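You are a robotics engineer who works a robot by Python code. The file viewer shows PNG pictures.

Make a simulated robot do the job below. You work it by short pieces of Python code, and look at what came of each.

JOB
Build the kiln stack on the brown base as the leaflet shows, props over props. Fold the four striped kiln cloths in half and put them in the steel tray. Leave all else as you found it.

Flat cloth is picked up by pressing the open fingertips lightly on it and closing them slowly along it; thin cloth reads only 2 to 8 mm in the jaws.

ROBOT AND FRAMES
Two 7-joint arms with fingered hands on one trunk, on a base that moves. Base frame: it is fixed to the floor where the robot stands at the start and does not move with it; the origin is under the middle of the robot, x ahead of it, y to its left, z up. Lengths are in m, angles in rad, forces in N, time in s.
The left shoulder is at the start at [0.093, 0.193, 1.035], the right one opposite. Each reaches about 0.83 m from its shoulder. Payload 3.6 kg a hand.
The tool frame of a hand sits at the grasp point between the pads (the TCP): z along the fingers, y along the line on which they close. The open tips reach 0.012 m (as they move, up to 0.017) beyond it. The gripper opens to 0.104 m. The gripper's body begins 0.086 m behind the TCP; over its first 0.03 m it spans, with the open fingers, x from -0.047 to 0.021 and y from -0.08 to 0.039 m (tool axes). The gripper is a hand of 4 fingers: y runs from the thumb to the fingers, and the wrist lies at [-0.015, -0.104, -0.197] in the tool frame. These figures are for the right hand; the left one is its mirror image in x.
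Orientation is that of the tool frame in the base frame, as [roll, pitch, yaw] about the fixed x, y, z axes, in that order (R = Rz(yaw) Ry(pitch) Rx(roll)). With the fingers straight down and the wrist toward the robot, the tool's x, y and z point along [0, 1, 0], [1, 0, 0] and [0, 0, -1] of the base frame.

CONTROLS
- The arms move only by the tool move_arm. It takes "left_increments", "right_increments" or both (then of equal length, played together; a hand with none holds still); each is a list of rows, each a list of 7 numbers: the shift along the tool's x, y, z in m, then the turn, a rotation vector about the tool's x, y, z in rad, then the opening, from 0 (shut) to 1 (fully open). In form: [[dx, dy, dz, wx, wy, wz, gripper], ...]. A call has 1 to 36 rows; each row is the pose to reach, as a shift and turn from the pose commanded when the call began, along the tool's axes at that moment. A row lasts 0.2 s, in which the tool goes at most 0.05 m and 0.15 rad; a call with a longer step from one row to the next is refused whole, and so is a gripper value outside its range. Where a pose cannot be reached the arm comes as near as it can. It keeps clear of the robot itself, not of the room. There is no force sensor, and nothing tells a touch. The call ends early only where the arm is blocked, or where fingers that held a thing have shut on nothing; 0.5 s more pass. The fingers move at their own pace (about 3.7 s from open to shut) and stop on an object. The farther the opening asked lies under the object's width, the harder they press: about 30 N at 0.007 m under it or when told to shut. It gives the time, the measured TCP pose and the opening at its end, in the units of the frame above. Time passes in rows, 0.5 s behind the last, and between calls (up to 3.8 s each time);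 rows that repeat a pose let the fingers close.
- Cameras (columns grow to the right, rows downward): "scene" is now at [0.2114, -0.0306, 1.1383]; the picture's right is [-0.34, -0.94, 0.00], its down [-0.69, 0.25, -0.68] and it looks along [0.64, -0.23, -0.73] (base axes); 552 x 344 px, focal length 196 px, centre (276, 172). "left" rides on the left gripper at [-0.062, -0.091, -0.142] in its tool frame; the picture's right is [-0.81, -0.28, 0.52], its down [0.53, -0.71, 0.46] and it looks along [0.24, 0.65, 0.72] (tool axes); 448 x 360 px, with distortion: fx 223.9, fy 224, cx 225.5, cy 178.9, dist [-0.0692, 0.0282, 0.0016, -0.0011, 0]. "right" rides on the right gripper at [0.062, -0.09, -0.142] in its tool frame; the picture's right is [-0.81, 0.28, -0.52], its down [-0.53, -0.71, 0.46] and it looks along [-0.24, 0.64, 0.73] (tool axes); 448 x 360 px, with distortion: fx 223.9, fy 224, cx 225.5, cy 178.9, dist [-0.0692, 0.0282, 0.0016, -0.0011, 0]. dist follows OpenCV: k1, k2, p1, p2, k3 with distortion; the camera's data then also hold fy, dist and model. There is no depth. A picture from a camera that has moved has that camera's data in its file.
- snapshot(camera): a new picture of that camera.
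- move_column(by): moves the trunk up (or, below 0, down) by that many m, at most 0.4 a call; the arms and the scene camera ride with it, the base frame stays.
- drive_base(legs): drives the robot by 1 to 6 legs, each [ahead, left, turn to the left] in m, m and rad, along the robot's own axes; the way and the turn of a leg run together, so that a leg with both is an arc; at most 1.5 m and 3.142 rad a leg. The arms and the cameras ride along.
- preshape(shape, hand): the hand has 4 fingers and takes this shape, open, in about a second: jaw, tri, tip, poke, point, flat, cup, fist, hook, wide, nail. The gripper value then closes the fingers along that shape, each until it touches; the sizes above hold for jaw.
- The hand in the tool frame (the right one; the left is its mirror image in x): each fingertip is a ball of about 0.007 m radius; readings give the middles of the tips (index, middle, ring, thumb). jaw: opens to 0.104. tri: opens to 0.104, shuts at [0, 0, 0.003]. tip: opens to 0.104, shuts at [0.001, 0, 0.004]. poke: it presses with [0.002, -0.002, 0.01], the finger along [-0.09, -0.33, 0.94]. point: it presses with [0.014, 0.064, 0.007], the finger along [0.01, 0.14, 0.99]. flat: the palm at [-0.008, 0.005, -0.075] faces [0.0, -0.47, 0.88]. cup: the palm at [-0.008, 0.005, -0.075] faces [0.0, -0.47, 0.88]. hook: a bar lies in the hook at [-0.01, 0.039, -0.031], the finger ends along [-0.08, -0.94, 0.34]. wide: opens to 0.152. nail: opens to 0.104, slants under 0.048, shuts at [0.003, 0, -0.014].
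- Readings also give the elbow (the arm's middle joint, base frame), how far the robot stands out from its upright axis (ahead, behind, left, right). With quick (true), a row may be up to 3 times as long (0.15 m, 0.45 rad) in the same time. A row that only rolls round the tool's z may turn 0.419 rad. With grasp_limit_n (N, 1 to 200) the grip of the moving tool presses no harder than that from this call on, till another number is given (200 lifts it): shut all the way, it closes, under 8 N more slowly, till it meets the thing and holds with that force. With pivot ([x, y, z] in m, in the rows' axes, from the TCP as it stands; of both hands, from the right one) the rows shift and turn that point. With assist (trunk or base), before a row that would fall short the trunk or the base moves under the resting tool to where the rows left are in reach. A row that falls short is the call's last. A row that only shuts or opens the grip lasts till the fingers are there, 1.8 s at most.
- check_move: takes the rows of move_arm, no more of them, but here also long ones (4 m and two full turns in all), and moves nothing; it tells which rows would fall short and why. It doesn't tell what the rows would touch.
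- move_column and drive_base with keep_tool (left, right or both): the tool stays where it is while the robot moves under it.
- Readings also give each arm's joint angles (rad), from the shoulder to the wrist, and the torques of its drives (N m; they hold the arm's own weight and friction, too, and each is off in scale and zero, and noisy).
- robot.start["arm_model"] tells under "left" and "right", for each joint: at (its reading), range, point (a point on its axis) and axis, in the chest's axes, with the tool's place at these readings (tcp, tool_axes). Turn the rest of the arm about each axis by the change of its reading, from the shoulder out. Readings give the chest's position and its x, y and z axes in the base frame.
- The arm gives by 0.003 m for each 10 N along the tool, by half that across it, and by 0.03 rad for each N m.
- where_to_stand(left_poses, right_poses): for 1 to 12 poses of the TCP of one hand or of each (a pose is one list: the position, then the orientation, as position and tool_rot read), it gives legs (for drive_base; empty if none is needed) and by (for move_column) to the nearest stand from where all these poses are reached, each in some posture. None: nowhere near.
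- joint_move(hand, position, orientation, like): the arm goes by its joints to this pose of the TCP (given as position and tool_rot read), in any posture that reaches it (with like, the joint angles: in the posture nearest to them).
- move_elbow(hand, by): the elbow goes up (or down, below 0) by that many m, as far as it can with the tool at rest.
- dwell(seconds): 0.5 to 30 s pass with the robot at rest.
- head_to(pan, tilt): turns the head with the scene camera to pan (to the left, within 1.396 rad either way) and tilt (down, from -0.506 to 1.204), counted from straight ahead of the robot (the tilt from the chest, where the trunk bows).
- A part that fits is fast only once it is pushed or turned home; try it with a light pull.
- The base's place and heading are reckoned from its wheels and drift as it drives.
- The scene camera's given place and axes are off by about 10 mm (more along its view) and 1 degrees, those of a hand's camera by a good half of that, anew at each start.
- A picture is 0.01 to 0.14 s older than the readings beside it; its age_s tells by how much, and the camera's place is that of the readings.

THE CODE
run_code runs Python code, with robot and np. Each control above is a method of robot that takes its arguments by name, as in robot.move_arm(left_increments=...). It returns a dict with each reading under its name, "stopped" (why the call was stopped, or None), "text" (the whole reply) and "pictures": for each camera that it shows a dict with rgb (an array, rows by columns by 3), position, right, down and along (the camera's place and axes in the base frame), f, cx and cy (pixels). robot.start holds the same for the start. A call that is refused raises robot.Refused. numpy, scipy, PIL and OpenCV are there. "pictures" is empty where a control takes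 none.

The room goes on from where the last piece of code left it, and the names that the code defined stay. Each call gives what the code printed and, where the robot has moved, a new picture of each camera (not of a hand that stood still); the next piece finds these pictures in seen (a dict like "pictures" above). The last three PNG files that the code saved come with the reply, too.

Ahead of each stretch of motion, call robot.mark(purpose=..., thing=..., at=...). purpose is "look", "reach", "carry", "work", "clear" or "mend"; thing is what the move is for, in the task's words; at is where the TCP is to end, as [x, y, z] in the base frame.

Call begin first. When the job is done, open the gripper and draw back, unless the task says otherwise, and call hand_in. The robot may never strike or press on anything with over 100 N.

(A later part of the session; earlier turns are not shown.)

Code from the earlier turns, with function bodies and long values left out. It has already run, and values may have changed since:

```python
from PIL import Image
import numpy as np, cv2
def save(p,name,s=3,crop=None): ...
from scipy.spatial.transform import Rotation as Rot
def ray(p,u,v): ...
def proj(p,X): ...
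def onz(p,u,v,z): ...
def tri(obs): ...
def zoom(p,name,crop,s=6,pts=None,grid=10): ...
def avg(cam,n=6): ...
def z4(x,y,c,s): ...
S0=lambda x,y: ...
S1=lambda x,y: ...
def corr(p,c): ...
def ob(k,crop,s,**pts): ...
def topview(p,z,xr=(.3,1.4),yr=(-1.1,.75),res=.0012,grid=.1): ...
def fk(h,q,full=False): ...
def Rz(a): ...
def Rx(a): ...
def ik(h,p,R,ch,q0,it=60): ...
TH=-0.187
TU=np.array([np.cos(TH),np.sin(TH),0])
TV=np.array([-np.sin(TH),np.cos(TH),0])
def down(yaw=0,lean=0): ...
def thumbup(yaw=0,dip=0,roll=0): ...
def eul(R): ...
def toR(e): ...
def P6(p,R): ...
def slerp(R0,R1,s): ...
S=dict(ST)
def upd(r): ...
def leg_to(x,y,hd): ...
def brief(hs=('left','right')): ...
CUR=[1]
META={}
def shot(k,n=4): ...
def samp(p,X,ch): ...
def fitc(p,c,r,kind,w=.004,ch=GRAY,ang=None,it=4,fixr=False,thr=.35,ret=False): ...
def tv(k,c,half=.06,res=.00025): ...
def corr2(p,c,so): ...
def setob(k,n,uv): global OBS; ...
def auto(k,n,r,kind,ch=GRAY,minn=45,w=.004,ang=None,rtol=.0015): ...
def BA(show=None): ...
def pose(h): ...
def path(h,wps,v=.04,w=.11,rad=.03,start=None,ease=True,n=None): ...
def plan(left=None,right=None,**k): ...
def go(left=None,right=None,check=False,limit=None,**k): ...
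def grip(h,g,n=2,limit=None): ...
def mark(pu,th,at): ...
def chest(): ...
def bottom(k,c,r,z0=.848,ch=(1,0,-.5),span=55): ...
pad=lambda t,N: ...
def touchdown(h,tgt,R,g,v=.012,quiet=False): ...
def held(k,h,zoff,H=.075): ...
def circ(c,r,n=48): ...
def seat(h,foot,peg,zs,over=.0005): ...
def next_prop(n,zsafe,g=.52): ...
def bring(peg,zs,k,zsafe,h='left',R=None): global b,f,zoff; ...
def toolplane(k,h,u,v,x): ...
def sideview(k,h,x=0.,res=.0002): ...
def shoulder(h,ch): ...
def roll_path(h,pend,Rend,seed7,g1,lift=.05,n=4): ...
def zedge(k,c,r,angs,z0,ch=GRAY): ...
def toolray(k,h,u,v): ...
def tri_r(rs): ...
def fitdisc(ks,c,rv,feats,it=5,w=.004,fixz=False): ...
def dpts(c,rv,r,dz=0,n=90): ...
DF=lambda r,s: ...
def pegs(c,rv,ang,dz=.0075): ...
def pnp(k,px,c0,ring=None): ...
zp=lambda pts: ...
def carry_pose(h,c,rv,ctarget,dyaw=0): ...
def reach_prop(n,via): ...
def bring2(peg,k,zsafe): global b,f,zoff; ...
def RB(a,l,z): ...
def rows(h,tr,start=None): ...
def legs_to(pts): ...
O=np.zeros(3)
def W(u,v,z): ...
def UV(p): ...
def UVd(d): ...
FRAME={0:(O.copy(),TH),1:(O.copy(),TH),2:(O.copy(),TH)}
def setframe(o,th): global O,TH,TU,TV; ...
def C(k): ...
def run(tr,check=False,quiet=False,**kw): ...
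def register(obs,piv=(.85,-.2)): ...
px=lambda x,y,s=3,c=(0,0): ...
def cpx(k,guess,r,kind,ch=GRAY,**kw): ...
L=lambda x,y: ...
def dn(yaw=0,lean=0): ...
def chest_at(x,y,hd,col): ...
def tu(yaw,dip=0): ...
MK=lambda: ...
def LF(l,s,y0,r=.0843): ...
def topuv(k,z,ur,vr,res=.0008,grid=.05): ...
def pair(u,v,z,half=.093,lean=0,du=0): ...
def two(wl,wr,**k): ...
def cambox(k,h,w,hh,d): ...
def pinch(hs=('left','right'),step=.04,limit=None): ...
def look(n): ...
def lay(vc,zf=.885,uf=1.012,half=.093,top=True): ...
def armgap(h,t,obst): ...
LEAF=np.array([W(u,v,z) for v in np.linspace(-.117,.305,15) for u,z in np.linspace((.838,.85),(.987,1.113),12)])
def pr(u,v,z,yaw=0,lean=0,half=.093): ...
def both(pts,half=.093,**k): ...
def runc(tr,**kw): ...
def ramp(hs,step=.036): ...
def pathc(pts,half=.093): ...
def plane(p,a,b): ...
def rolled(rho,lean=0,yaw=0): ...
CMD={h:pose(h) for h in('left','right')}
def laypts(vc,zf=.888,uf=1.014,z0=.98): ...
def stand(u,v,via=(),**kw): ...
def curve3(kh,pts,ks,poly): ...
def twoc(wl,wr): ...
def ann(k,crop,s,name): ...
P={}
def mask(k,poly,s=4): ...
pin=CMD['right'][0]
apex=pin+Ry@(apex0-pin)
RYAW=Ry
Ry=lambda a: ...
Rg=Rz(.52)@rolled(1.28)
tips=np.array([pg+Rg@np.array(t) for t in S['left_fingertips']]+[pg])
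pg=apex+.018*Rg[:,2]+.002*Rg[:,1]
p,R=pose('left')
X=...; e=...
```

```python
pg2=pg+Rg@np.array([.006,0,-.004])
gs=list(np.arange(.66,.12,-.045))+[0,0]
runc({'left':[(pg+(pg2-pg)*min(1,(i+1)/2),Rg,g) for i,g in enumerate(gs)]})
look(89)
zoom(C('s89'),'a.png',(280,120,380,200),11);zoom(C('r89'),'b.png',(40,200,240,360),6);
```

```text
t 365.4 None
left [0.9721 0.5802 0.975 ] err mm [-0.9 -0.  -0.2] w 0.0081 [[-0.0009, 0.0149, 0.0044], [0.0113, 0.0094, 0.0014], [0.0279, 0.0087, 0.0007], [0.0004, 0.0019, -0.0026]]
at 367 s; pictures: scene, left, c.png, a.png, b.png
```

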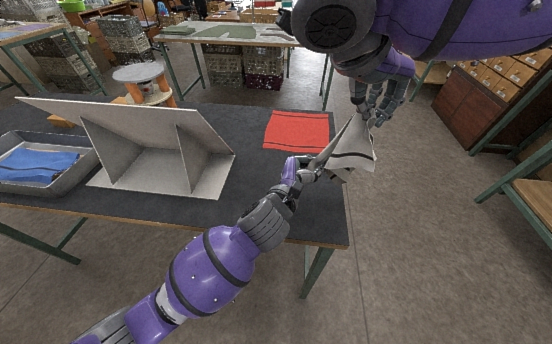

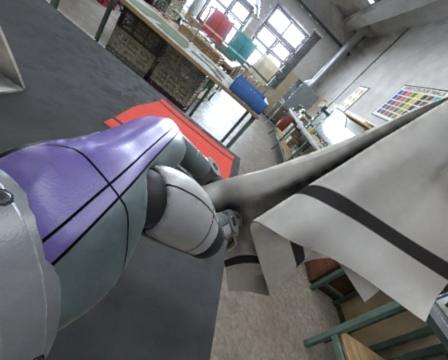

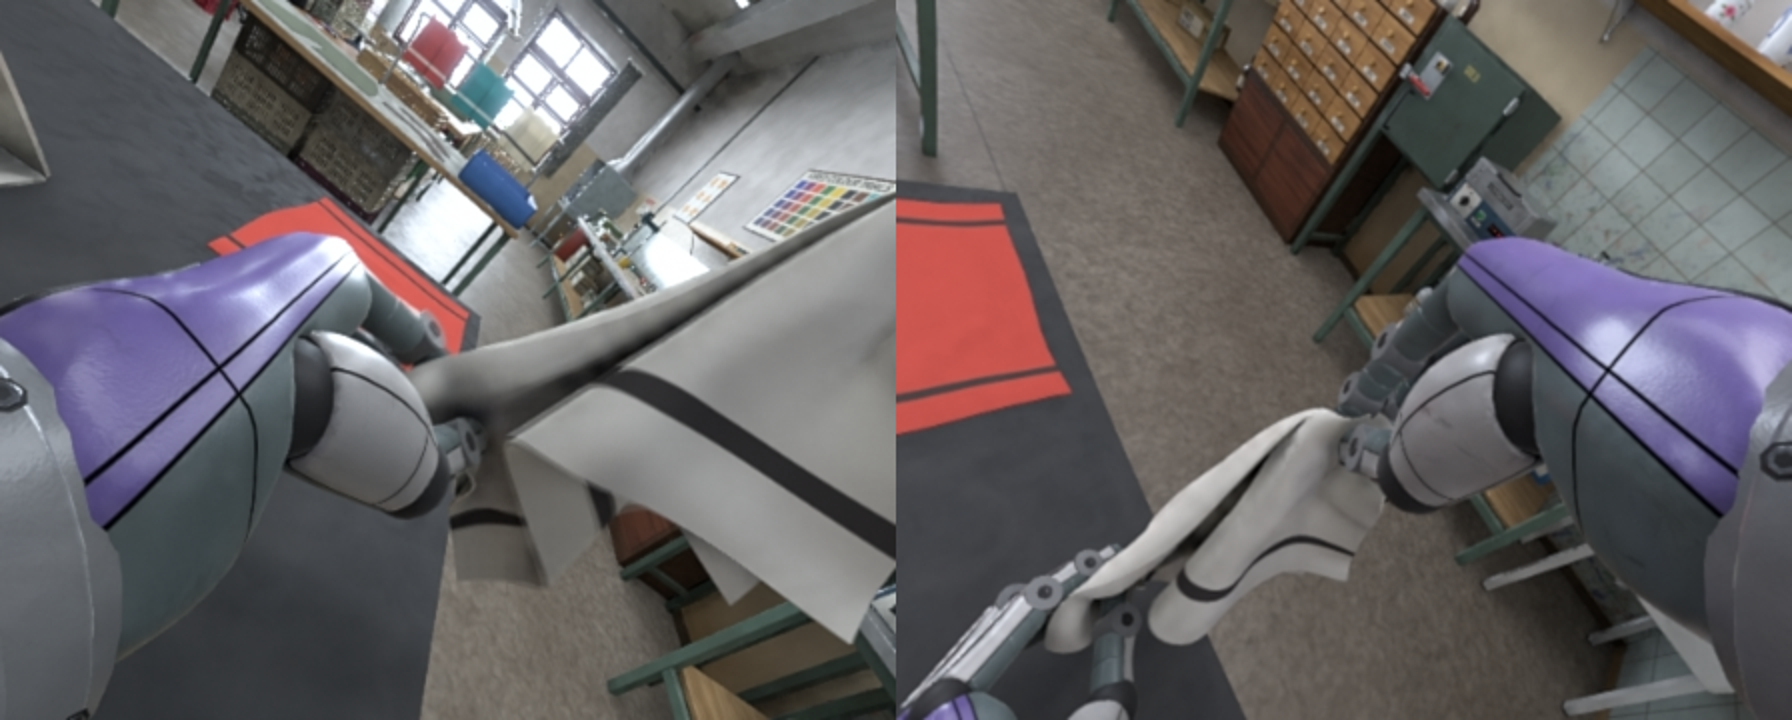

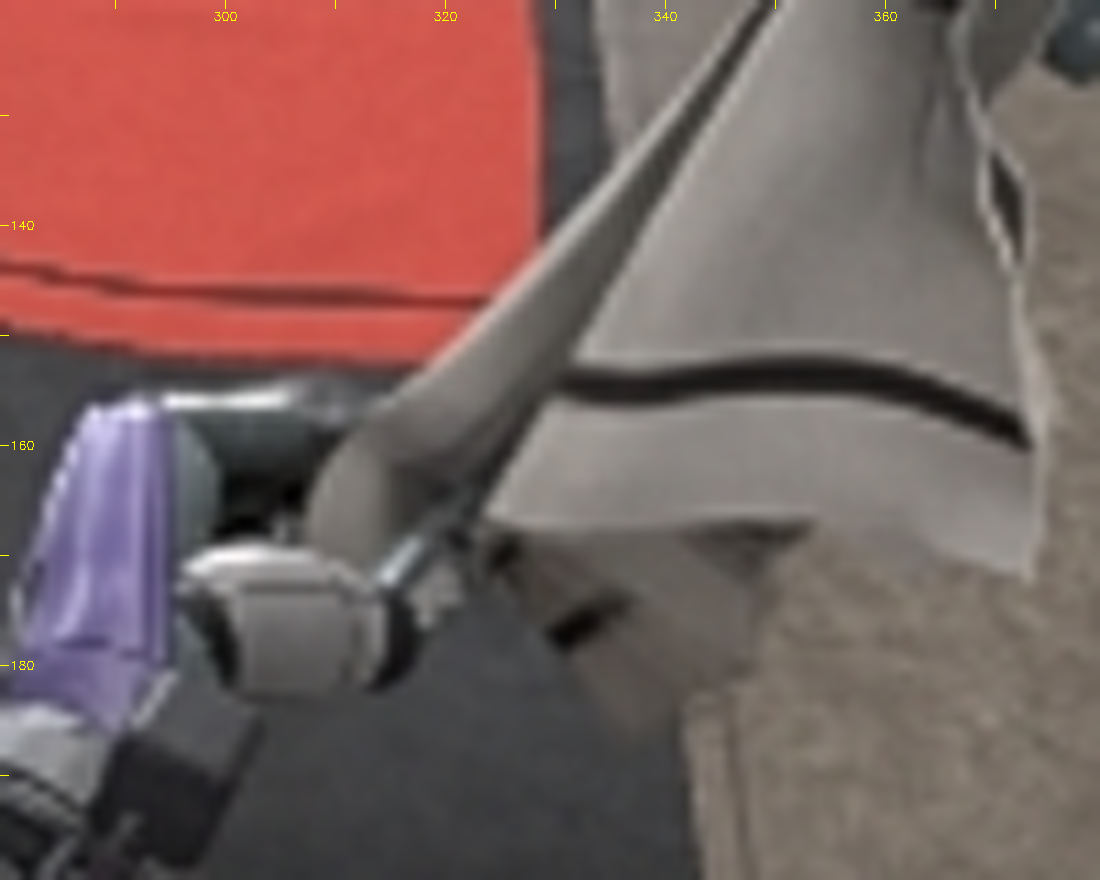

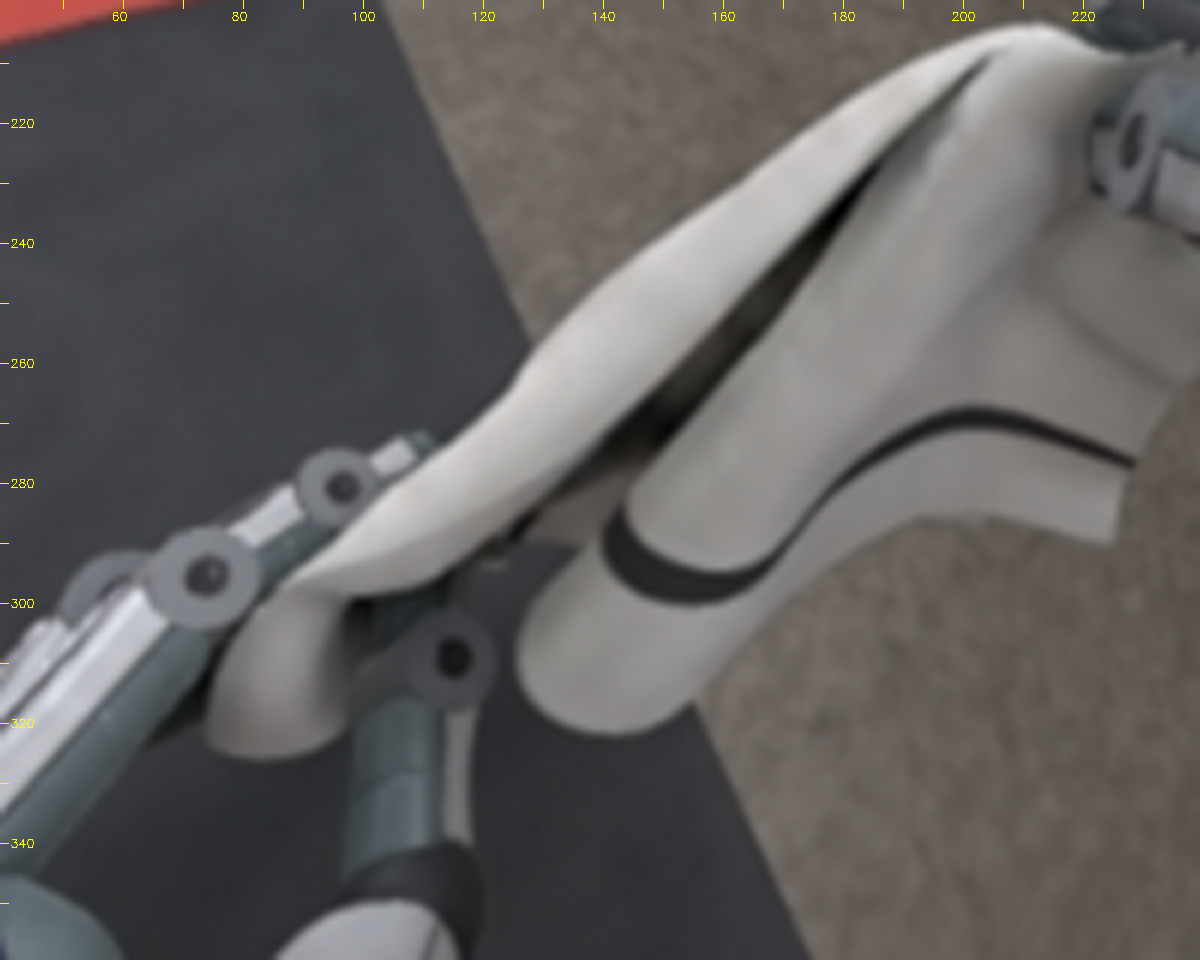

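```python
pr0,Rr0=CMD['right'];pl0,Rl0=CMD['left'];d0=pl0-pr0;r0=np.linalg.norm(d0);d0/=r0;d1=-TV
ax=np.cross(d0,d1);an=np.arccos(d0@d1);ax/=np.linalg.norm(ax)
pr1=W(1.03,.665,1.055);R1=dn(0,.1)
wl=[];wr=[]
for s in np.linspace(0,1,7)[1:]:
    p=pr0+(pr1-pr0)*s;wr.append((p,slerp(Rr0,R1,min(1,s/.8)),0,.02))
    wl.append((p+Rot.from_rotvec(ax*an*s).apply(d0)*(r0+(.179-r0)*s),slerp(Rl0,R1,s),0,.02))
# equal timing for both hands
def synced(wl,wr,n):
    out={}
    for h,w in(('left',wl),('right',wr)):
        nodes=[CMD[h]]+[x[:2] for x in w];t=[]
        for j in range(1,n+1):
            s=j/n;s=(s-np.sin(2*np.pi*s)/(2*np.pi)*.6)*(len(nodes)-1);i=min(int(s),len(nodes)-2);f=s-i
            t.append((nodes[i][0]+(nodes[i+1][0]-nodes[i][0])*f,slerp(nodes[i][1],nodes[i+1][1],f),0))
        out[h]=t
    return out
tr=synced(wl,wr,20)
def body(h,p,R):
    m=1 if h=='right' else -1
    return np.array([p+R@np.array([m*x,y,z]) for x,y,z in[(.062,-.09,-.142),(0,0,0),(0,.03,-.06),(-.01,-.02,-.1),(-.015,-.104,-.197),(-.01,-.06,-.15)]]),np.array([.018,.012,.02,.045,.06,.045])
for a,b in list(zip(tr['left'],tr['right']))[::3]:
    (A1,r1),(B1,r2)=body('left',*a[:2]),body('right',*b[:2]);print((np.linalg.norm(A1[:,None]-B1[None],axis=2)-r1[:,None]-r2[None]).min().round(3),end=' ')
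print([x[0] for x in armgap('left',tr['left'],LEAF)[::3]])
if run(tr,check=True):
    mark('mend','white kiln cloth',pr1)
    runc(tr);brief()
    look(90)
    zoom(C('s90'),'a.png',(240,110,420,260),7);
```

```text
0.131 0.124 0.112 0.073 0.047 0.032 0.021 [np.float64(0.245), np.float64(0.23), np.float64(0.207), np.float64(0.186), np.float64(0.182), np.float64(0.187), np.float64(0.191)]
every row is in reach
t 371.6 None
left [1.0293 0.4865 1.0546] err mm [-0.7  0.5 -0.4] w 0.0015 [[-0.007, 0.0143, 0.0048], [0.0103, 0.005, 0.002], [0.0285, 0.003, 0.0011], [-0.0032, 0.0031, -0.0011]]
right [1.0295 0.6659 1.0537] err mm [-0.5  0.9 -1.3] w 0.0004 [[0.0069, 0.0084, 0.0039], [-0.0109, 0.0093, 0.0048], [-0.0284, 0.0014, -0.0006], [-0.0021, 0.0021, -0.0013]]
t 371.6 stopped None base [1.5627, 0.2334, 2.986] chest [1.5314, 0.2385, 1.2352]
left UV [1.0293 0.4865 1.0546] rot [3.039, -0.004, -1.761] w 0.0015 q [1.532, 0.438, -1.087, 2.22, 0.6, -1.93, 1.278] elbow [1.17 0.21 1.12]
right UV [1.0295 0.6659 1.0537] rot [3.039, -0.003, -1.762] w 0.0004 q [2.384, 0.988, -1.993, 2.393, 0.911, -1.286, 1.58] elbow [1.24 0.95 1.3 ]
at 372 s; pictures: scene, right, left, c.png, a.png
```

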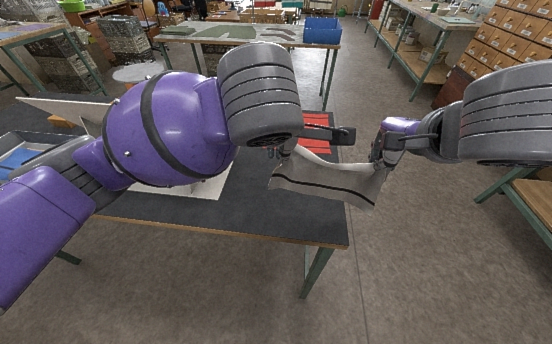

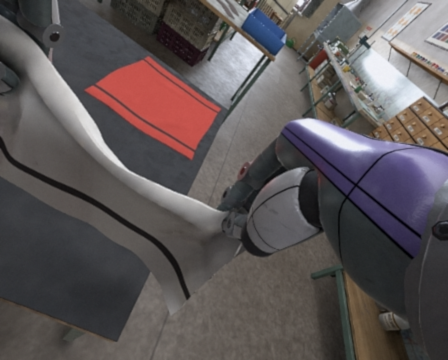

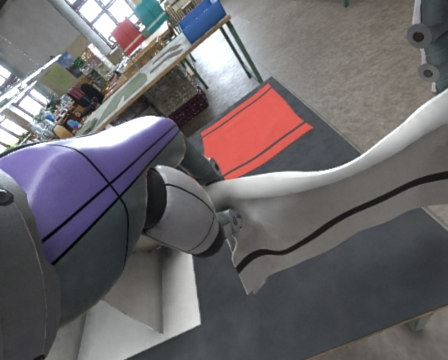

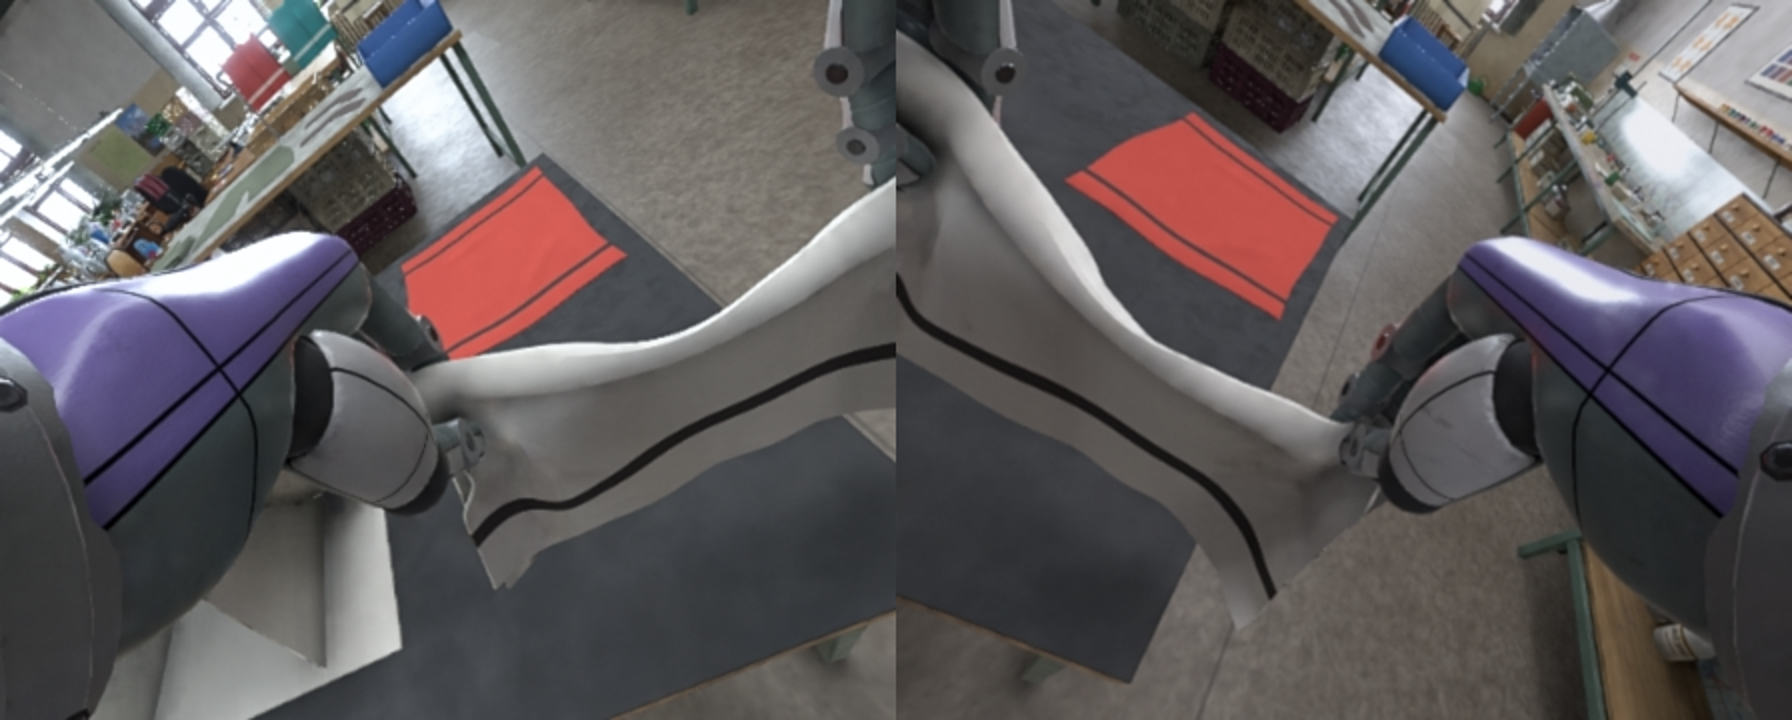

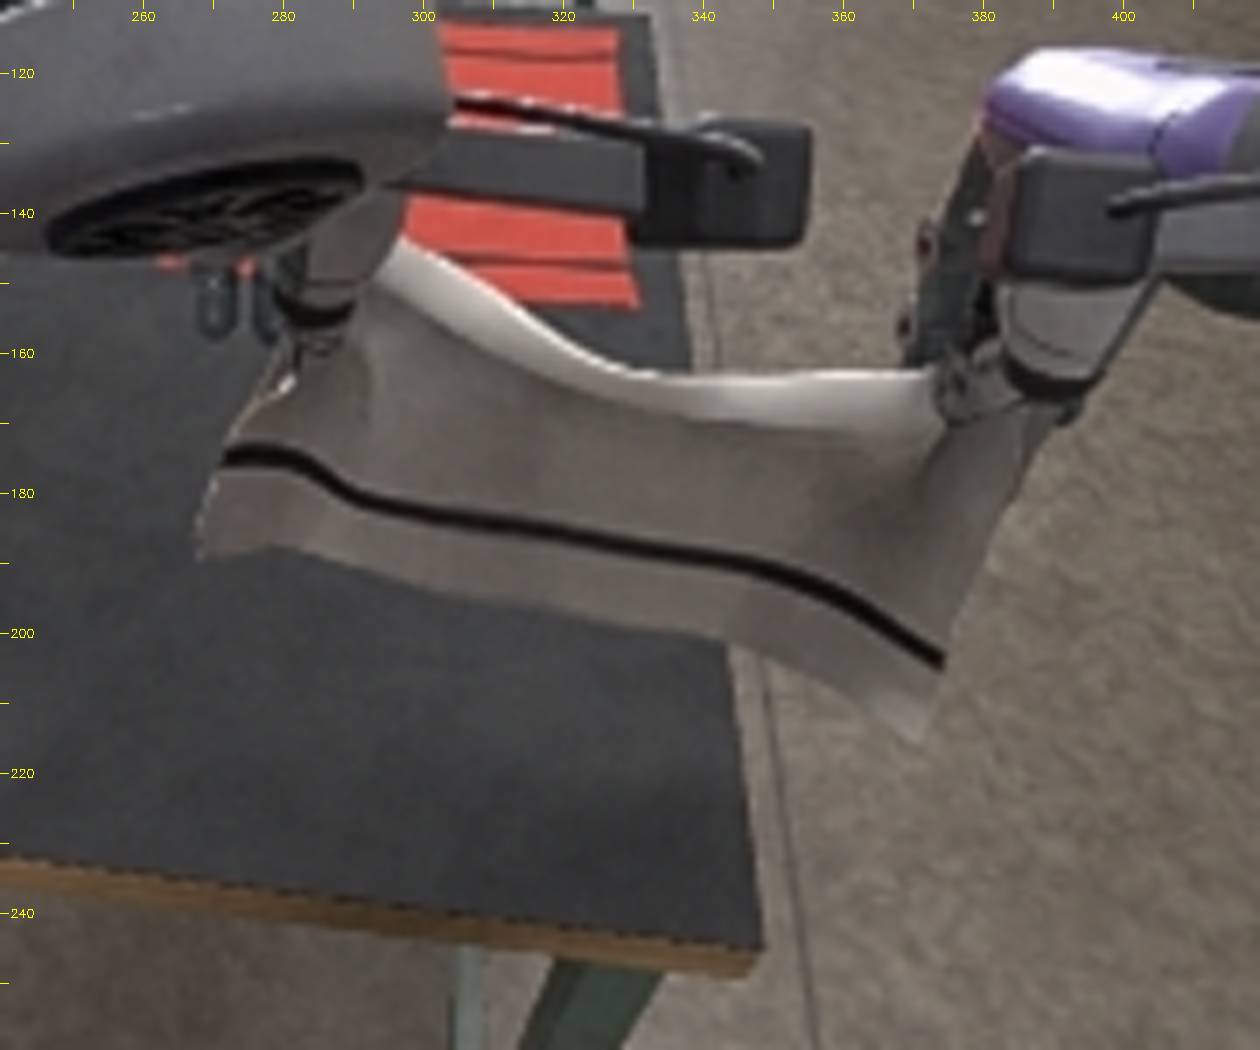

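```python
X,e=tri([(C('r90'),171,314.5),(C('s90'),370.7,215.5)]);print('nearR',UV(X),np.linalg.norm(X-pose('right')[0]),e)
X,e=tri([(C('l90'),248.5,294),(C('s90'),267.7,189.5)]);print('nearL',UV(X),np.linalg.norm(X-pose('left')[0]),e)
pr87=np.array(META['r87']['right_position'])
X,e=tri([(C('l87'),358.5,305),(C('l88'),353.5,304.5),(C('s87'),374.8,156)]);print('farR (earlier)',UV(X),np.linalg.norm(X-pr87),e)
X,e=tri([(C('l87'),402,319),(C('l88'),411,325.5),(C('s87'),372,172.3)]);print('nearR (earlier)',UV(X),np.linalg.norm(X-pr87),e)
zoom(C('l90'),'a.png',(200,190,320,310),8);zoom(C('r90'),'b.png',(130,190,280,330),7);
```

```text
nearR [1.0799 0.679  0.9563] 0.11048971103548817 [array([0.2, 0.2]), array([-0.1, -0. ])]
nearL [1.0542 0.4531 0.9783] 0.08691521458284947 [array([2.1, 0.8]), array([-0.6, -0.8])]
farR (earlier) [0.9858 0.6876 1.0116] 0.1371605137683194 [array([  2.9, -12.1]), array([  3.7, -15. ]), array([ 0.5, 10.1])]
nearR (earlier) [1.0327 0.6614 1.0394] 0.11185038553941236 [array([-0.4,  0.7]), array([ 0.6, -0.2]), array([-0. , -0.2])]
at 372 s; pictures: a.png, b.png
```

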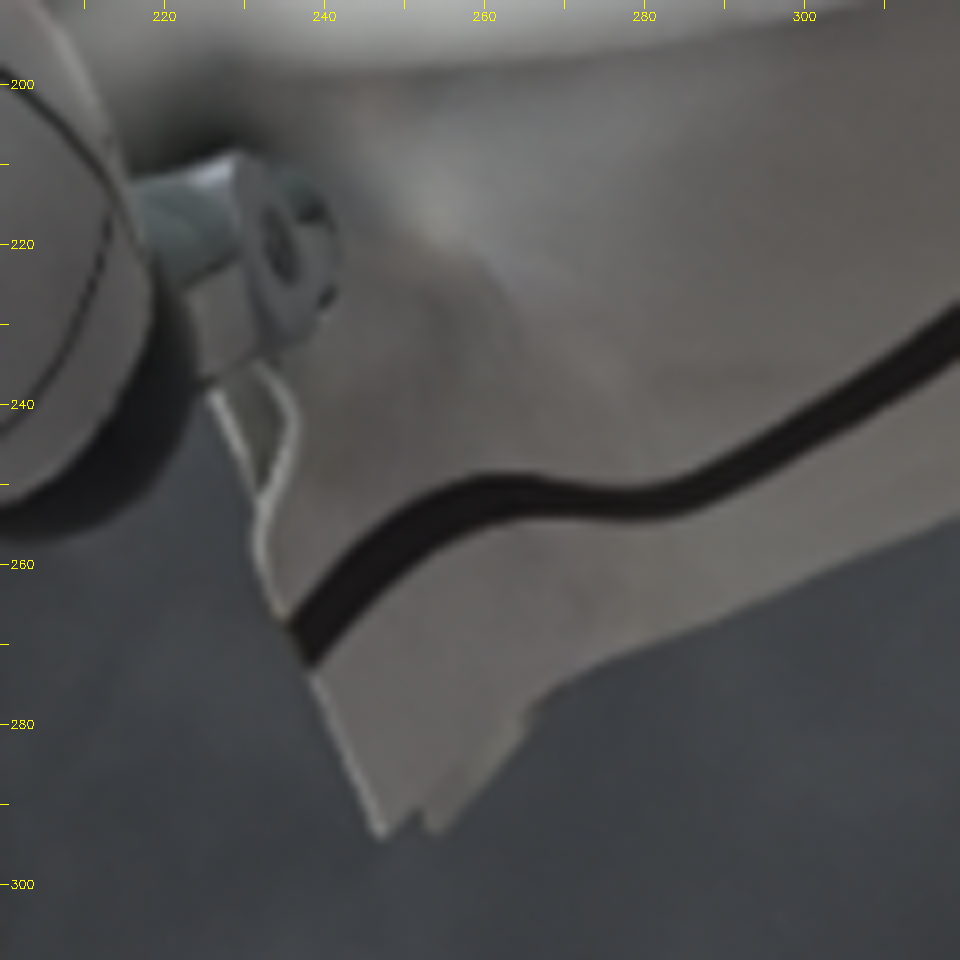

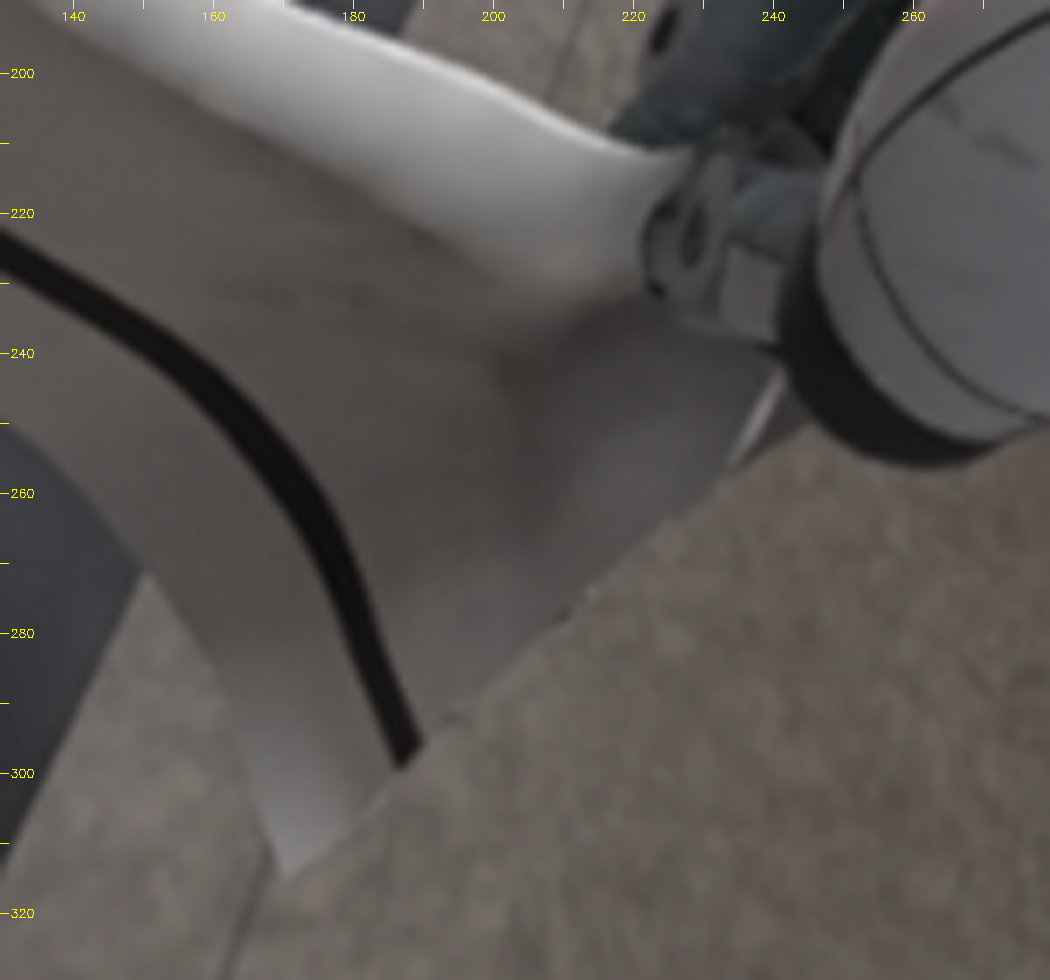

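```python
Image.fromarray(np.hstack([zoom(C(k),'a.png',(300,230,448,340),4) for k in('l87','l88','l89')])).save('a.png')
X,e=tri([(C('l87'),358.5,305),(C('l88'),353.5,304.5),(C('l89'),366,302)]);print('far?',UV(X),np.linalg.norm(X-pr87),e,proj(C('s87'),X))
X,e=tri([(C('l87'),358.5,305),(C('l88'),353.5,304.5)]);print('far?',UV(X),np.linalg.norm(X-pr87),e,proj(C('s87'),X))
zoom(C('s87'),'b.png',(330,105,390,185),12,pts=[X]);
```

```text
far? [1.0245 0.6426 1.0232] 0.11879483177358668 [array([1.1, 0.4]), array([-0.5,  0.7]), array([-1. , -1.2])] [[358.9614 173.5797]]
far? [0.9926 0.6909 1.0031] 0.14643564293117375 [array([-0. , -0.1]), array([0. , 0.1])] [[376.0468 171.0442]]
at 372 s; pictures: a.png, b.png
```

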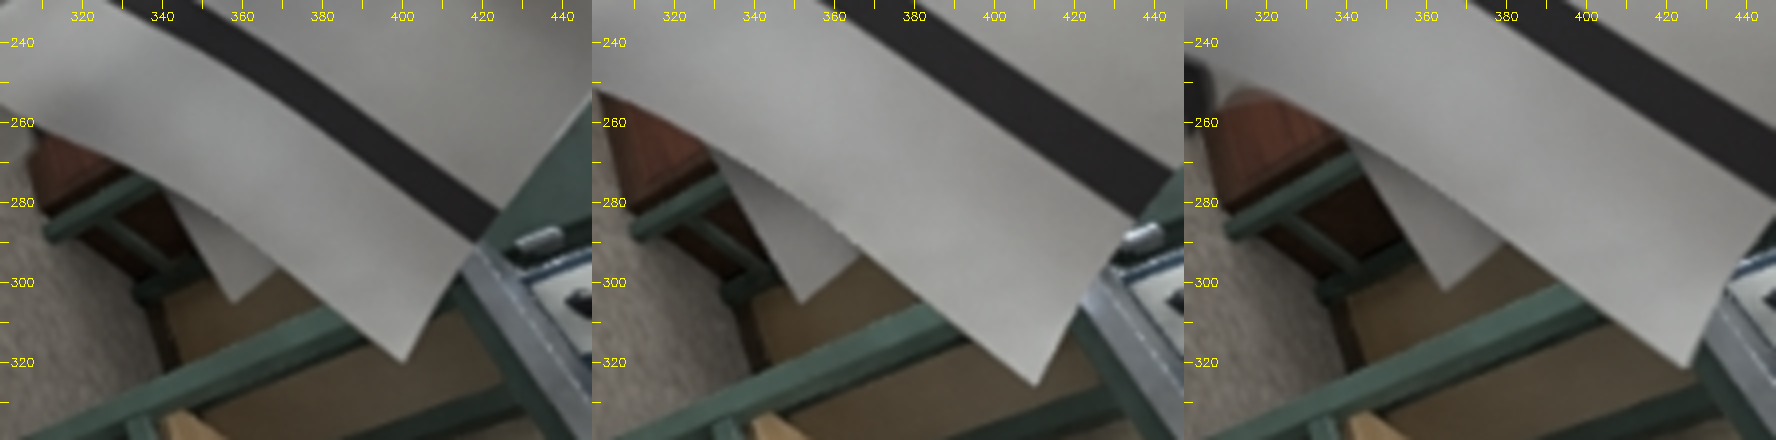

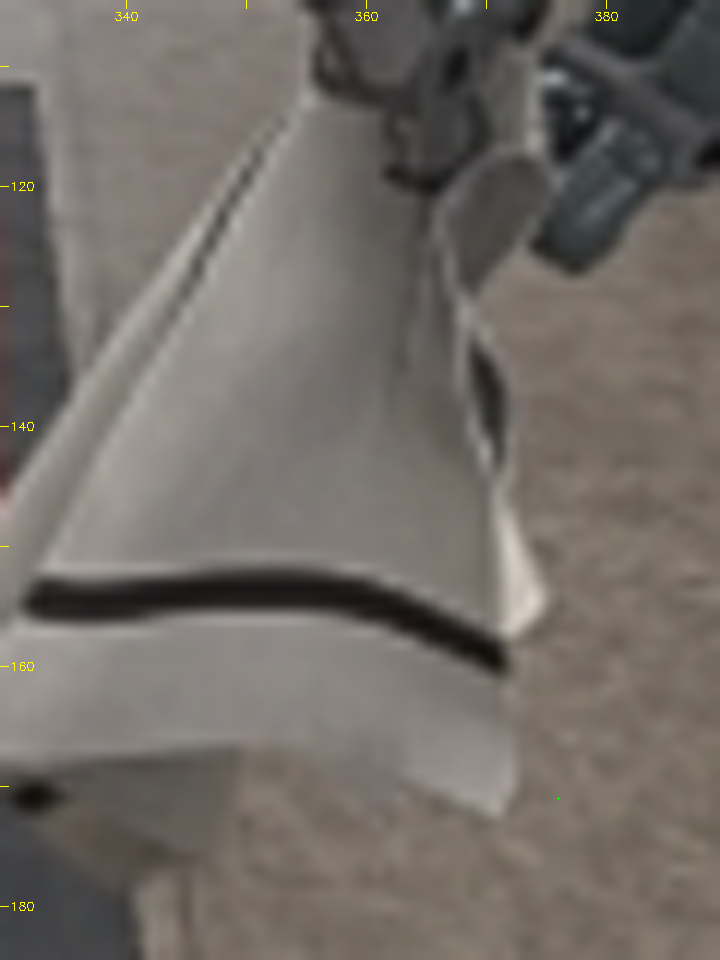

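```python
mark('carry','white kiln cloth',W(.935,-.25,.895))
stand(1.555,-.415,via=[(1.565,.43)])
brief()
for h in('left','right'): print(h,S[h+'_fingertips'])
look(91)
zoom(C('s91'),'a.png',(200,100,440,260),5)
ims=[topuv(k,.903,(.82,1.14),(-.54,-.1),res=.0007) for k in('s91','l91','r91')]
Image.fromarray(np.hstack(ims)).save('b.png')
```

```text
base UV [ 1.558 -0.383  0.   ] hd 0.0057 None
t 381.0 stopped None base [1.4658, -0.6699, 2.957] chest [1.4249, -0.6666, 1.2351]
left UV [ 1.0948 -0.4088  1.0547] rot [3.039, -0.002, -1.794] w 0.0015 q [1.532, 0.44, -1.086, 2.22, 0.602, -1.93, 1.278] elbow [ 1.23 -0.69  1.12]
right UV [ 1.1013 -0.2297  1.054 ] rot [3.039, -0.003, -1.796] w 0.0004 q [2.384, 0.986, -1.993, 2.393, 0.913, -1.286, 1.58] elbow [1.32 0.05 1.3 ]
left [[-0.007, 0.0143, 0.0048], [0.0103, 0.005, 0.002], [0.0285, 0.003, 0.0011], [-0.0032, 0.0031, -0.0011]]
right [[0.0069, 0.0084, 0.0039], [-0.0109, 0.0093, 0.0048], [-0.0284, 0.0014, -0.0006], [-0.0021, 0.0021, -0.0013]]
at 381 s; pictures: scene, right, left, c.png, a.png, b.png
```

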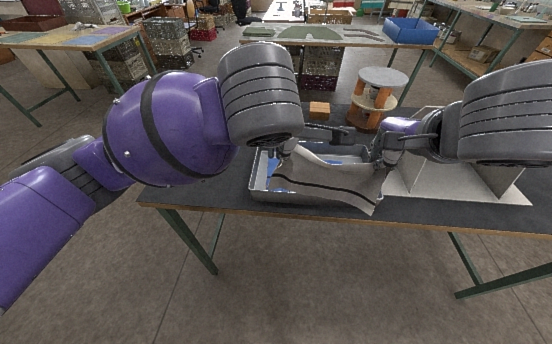

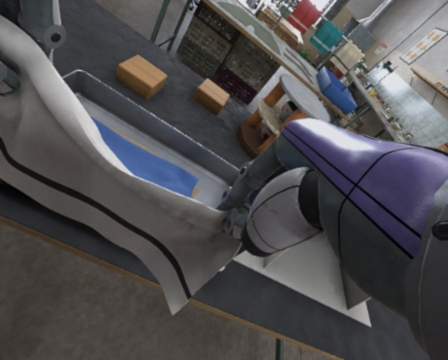

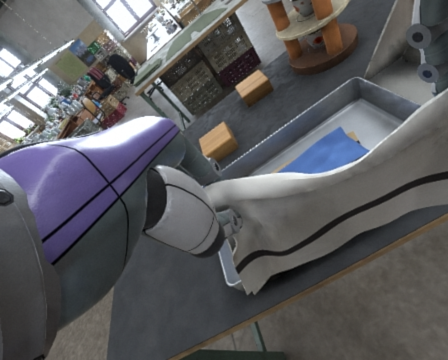

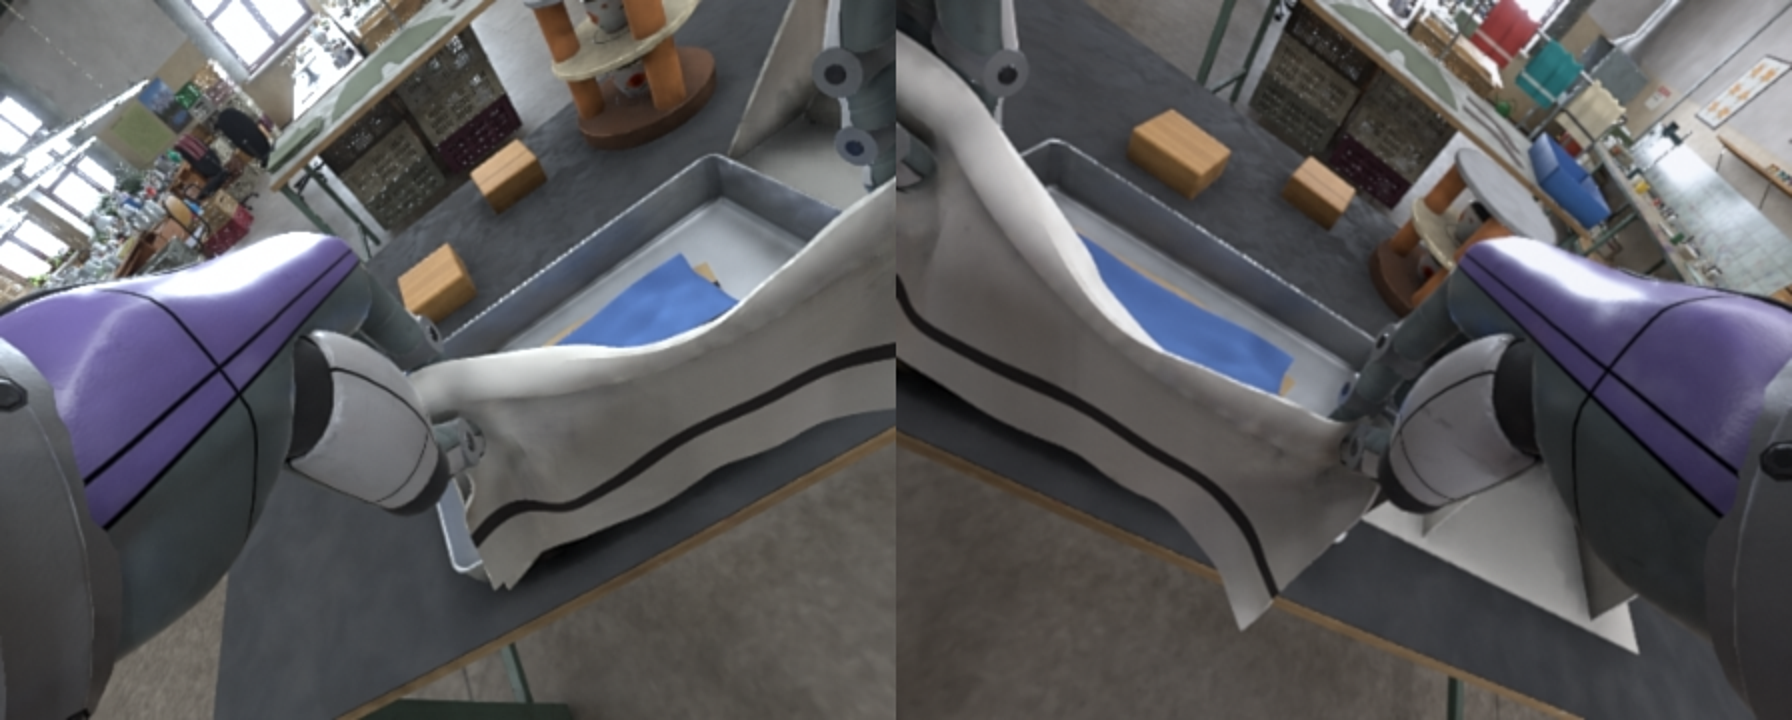

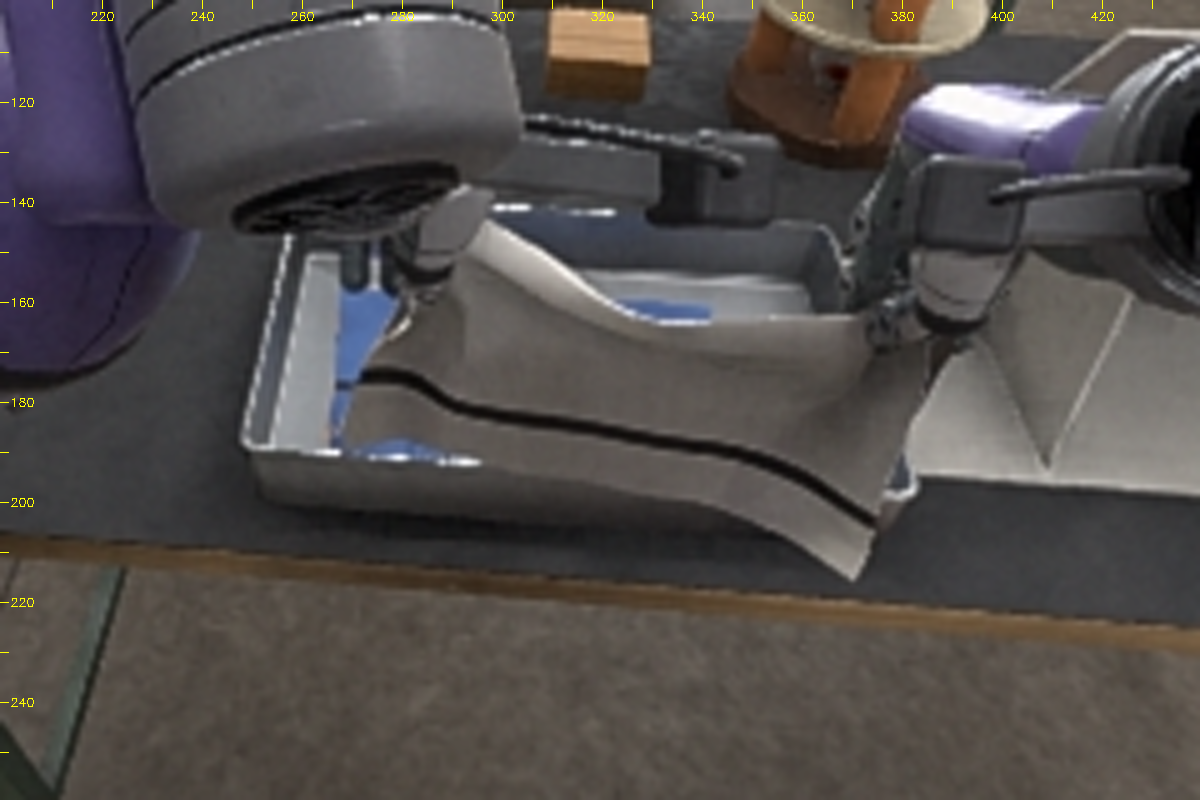

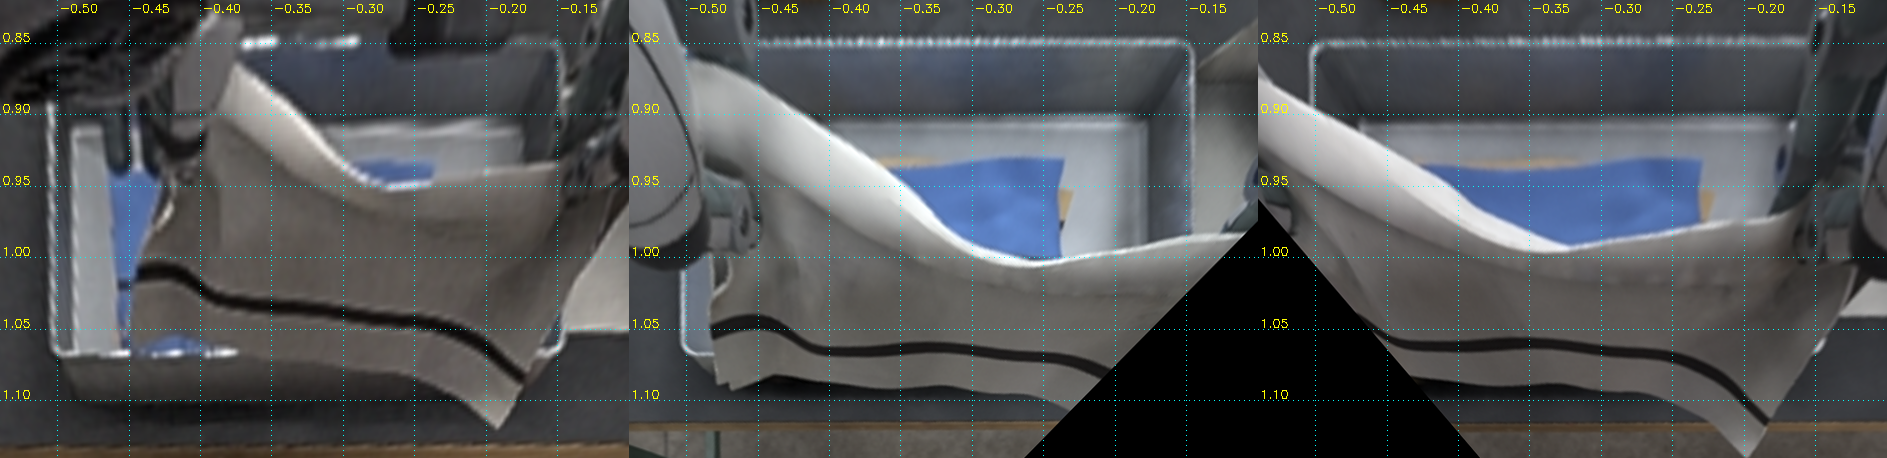

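```python
setframe(O-.0145*TU-.005*TV,TH);FRAME[CUR[0]]=(O.copy(),TH)
def mkleaf():
    global LEAF
    LEAF=np.array([W(u,v,z) for v in np.linspace(-.117,.305,15) for u,z in np.linspace((.838,.85),(.987,1.113),12)])
mkleaf();brief()
ims=[topuv(k,.903,(.82,1.14),(-.54,-.1),res=.0007) for k in('s91','l91','r91')]
Image.fromarray(np.hstack(ims)).save('b.png')
zoom(C('s91'),'a.png',(330,80,552,230),6,pts=[W(.987,-.117,1.113),W(.987,.305,1.113),W(.838,-.117,.85),W(1.033,.305,.85)]);
```

```text
t 381.0 stopped None base [1.4658, -0.6699, 2.957] chest [1.4249, -0.6666, 1.2351]
left UV [ 1.1093 -0.4038  1.0547] rot [3.039, -0.002, -1.794] w 0.0015 q [1.532, 0.44, -1.086, 2.22, 0.602, -1.93, 1.278] elbow [ 1.24 -0.68  1.12]
right UV [ 1.1158 -0.2247  1.054 ] rot [3.039, -0.003, -1.796] w 0.0004 q [2.384, 0.986, -1.993, 2.393, 0.913, -1.286, 1.58] elbow [1.33 0.06 1.3 ]
at 381 s; pictures: b.png, a.png
```

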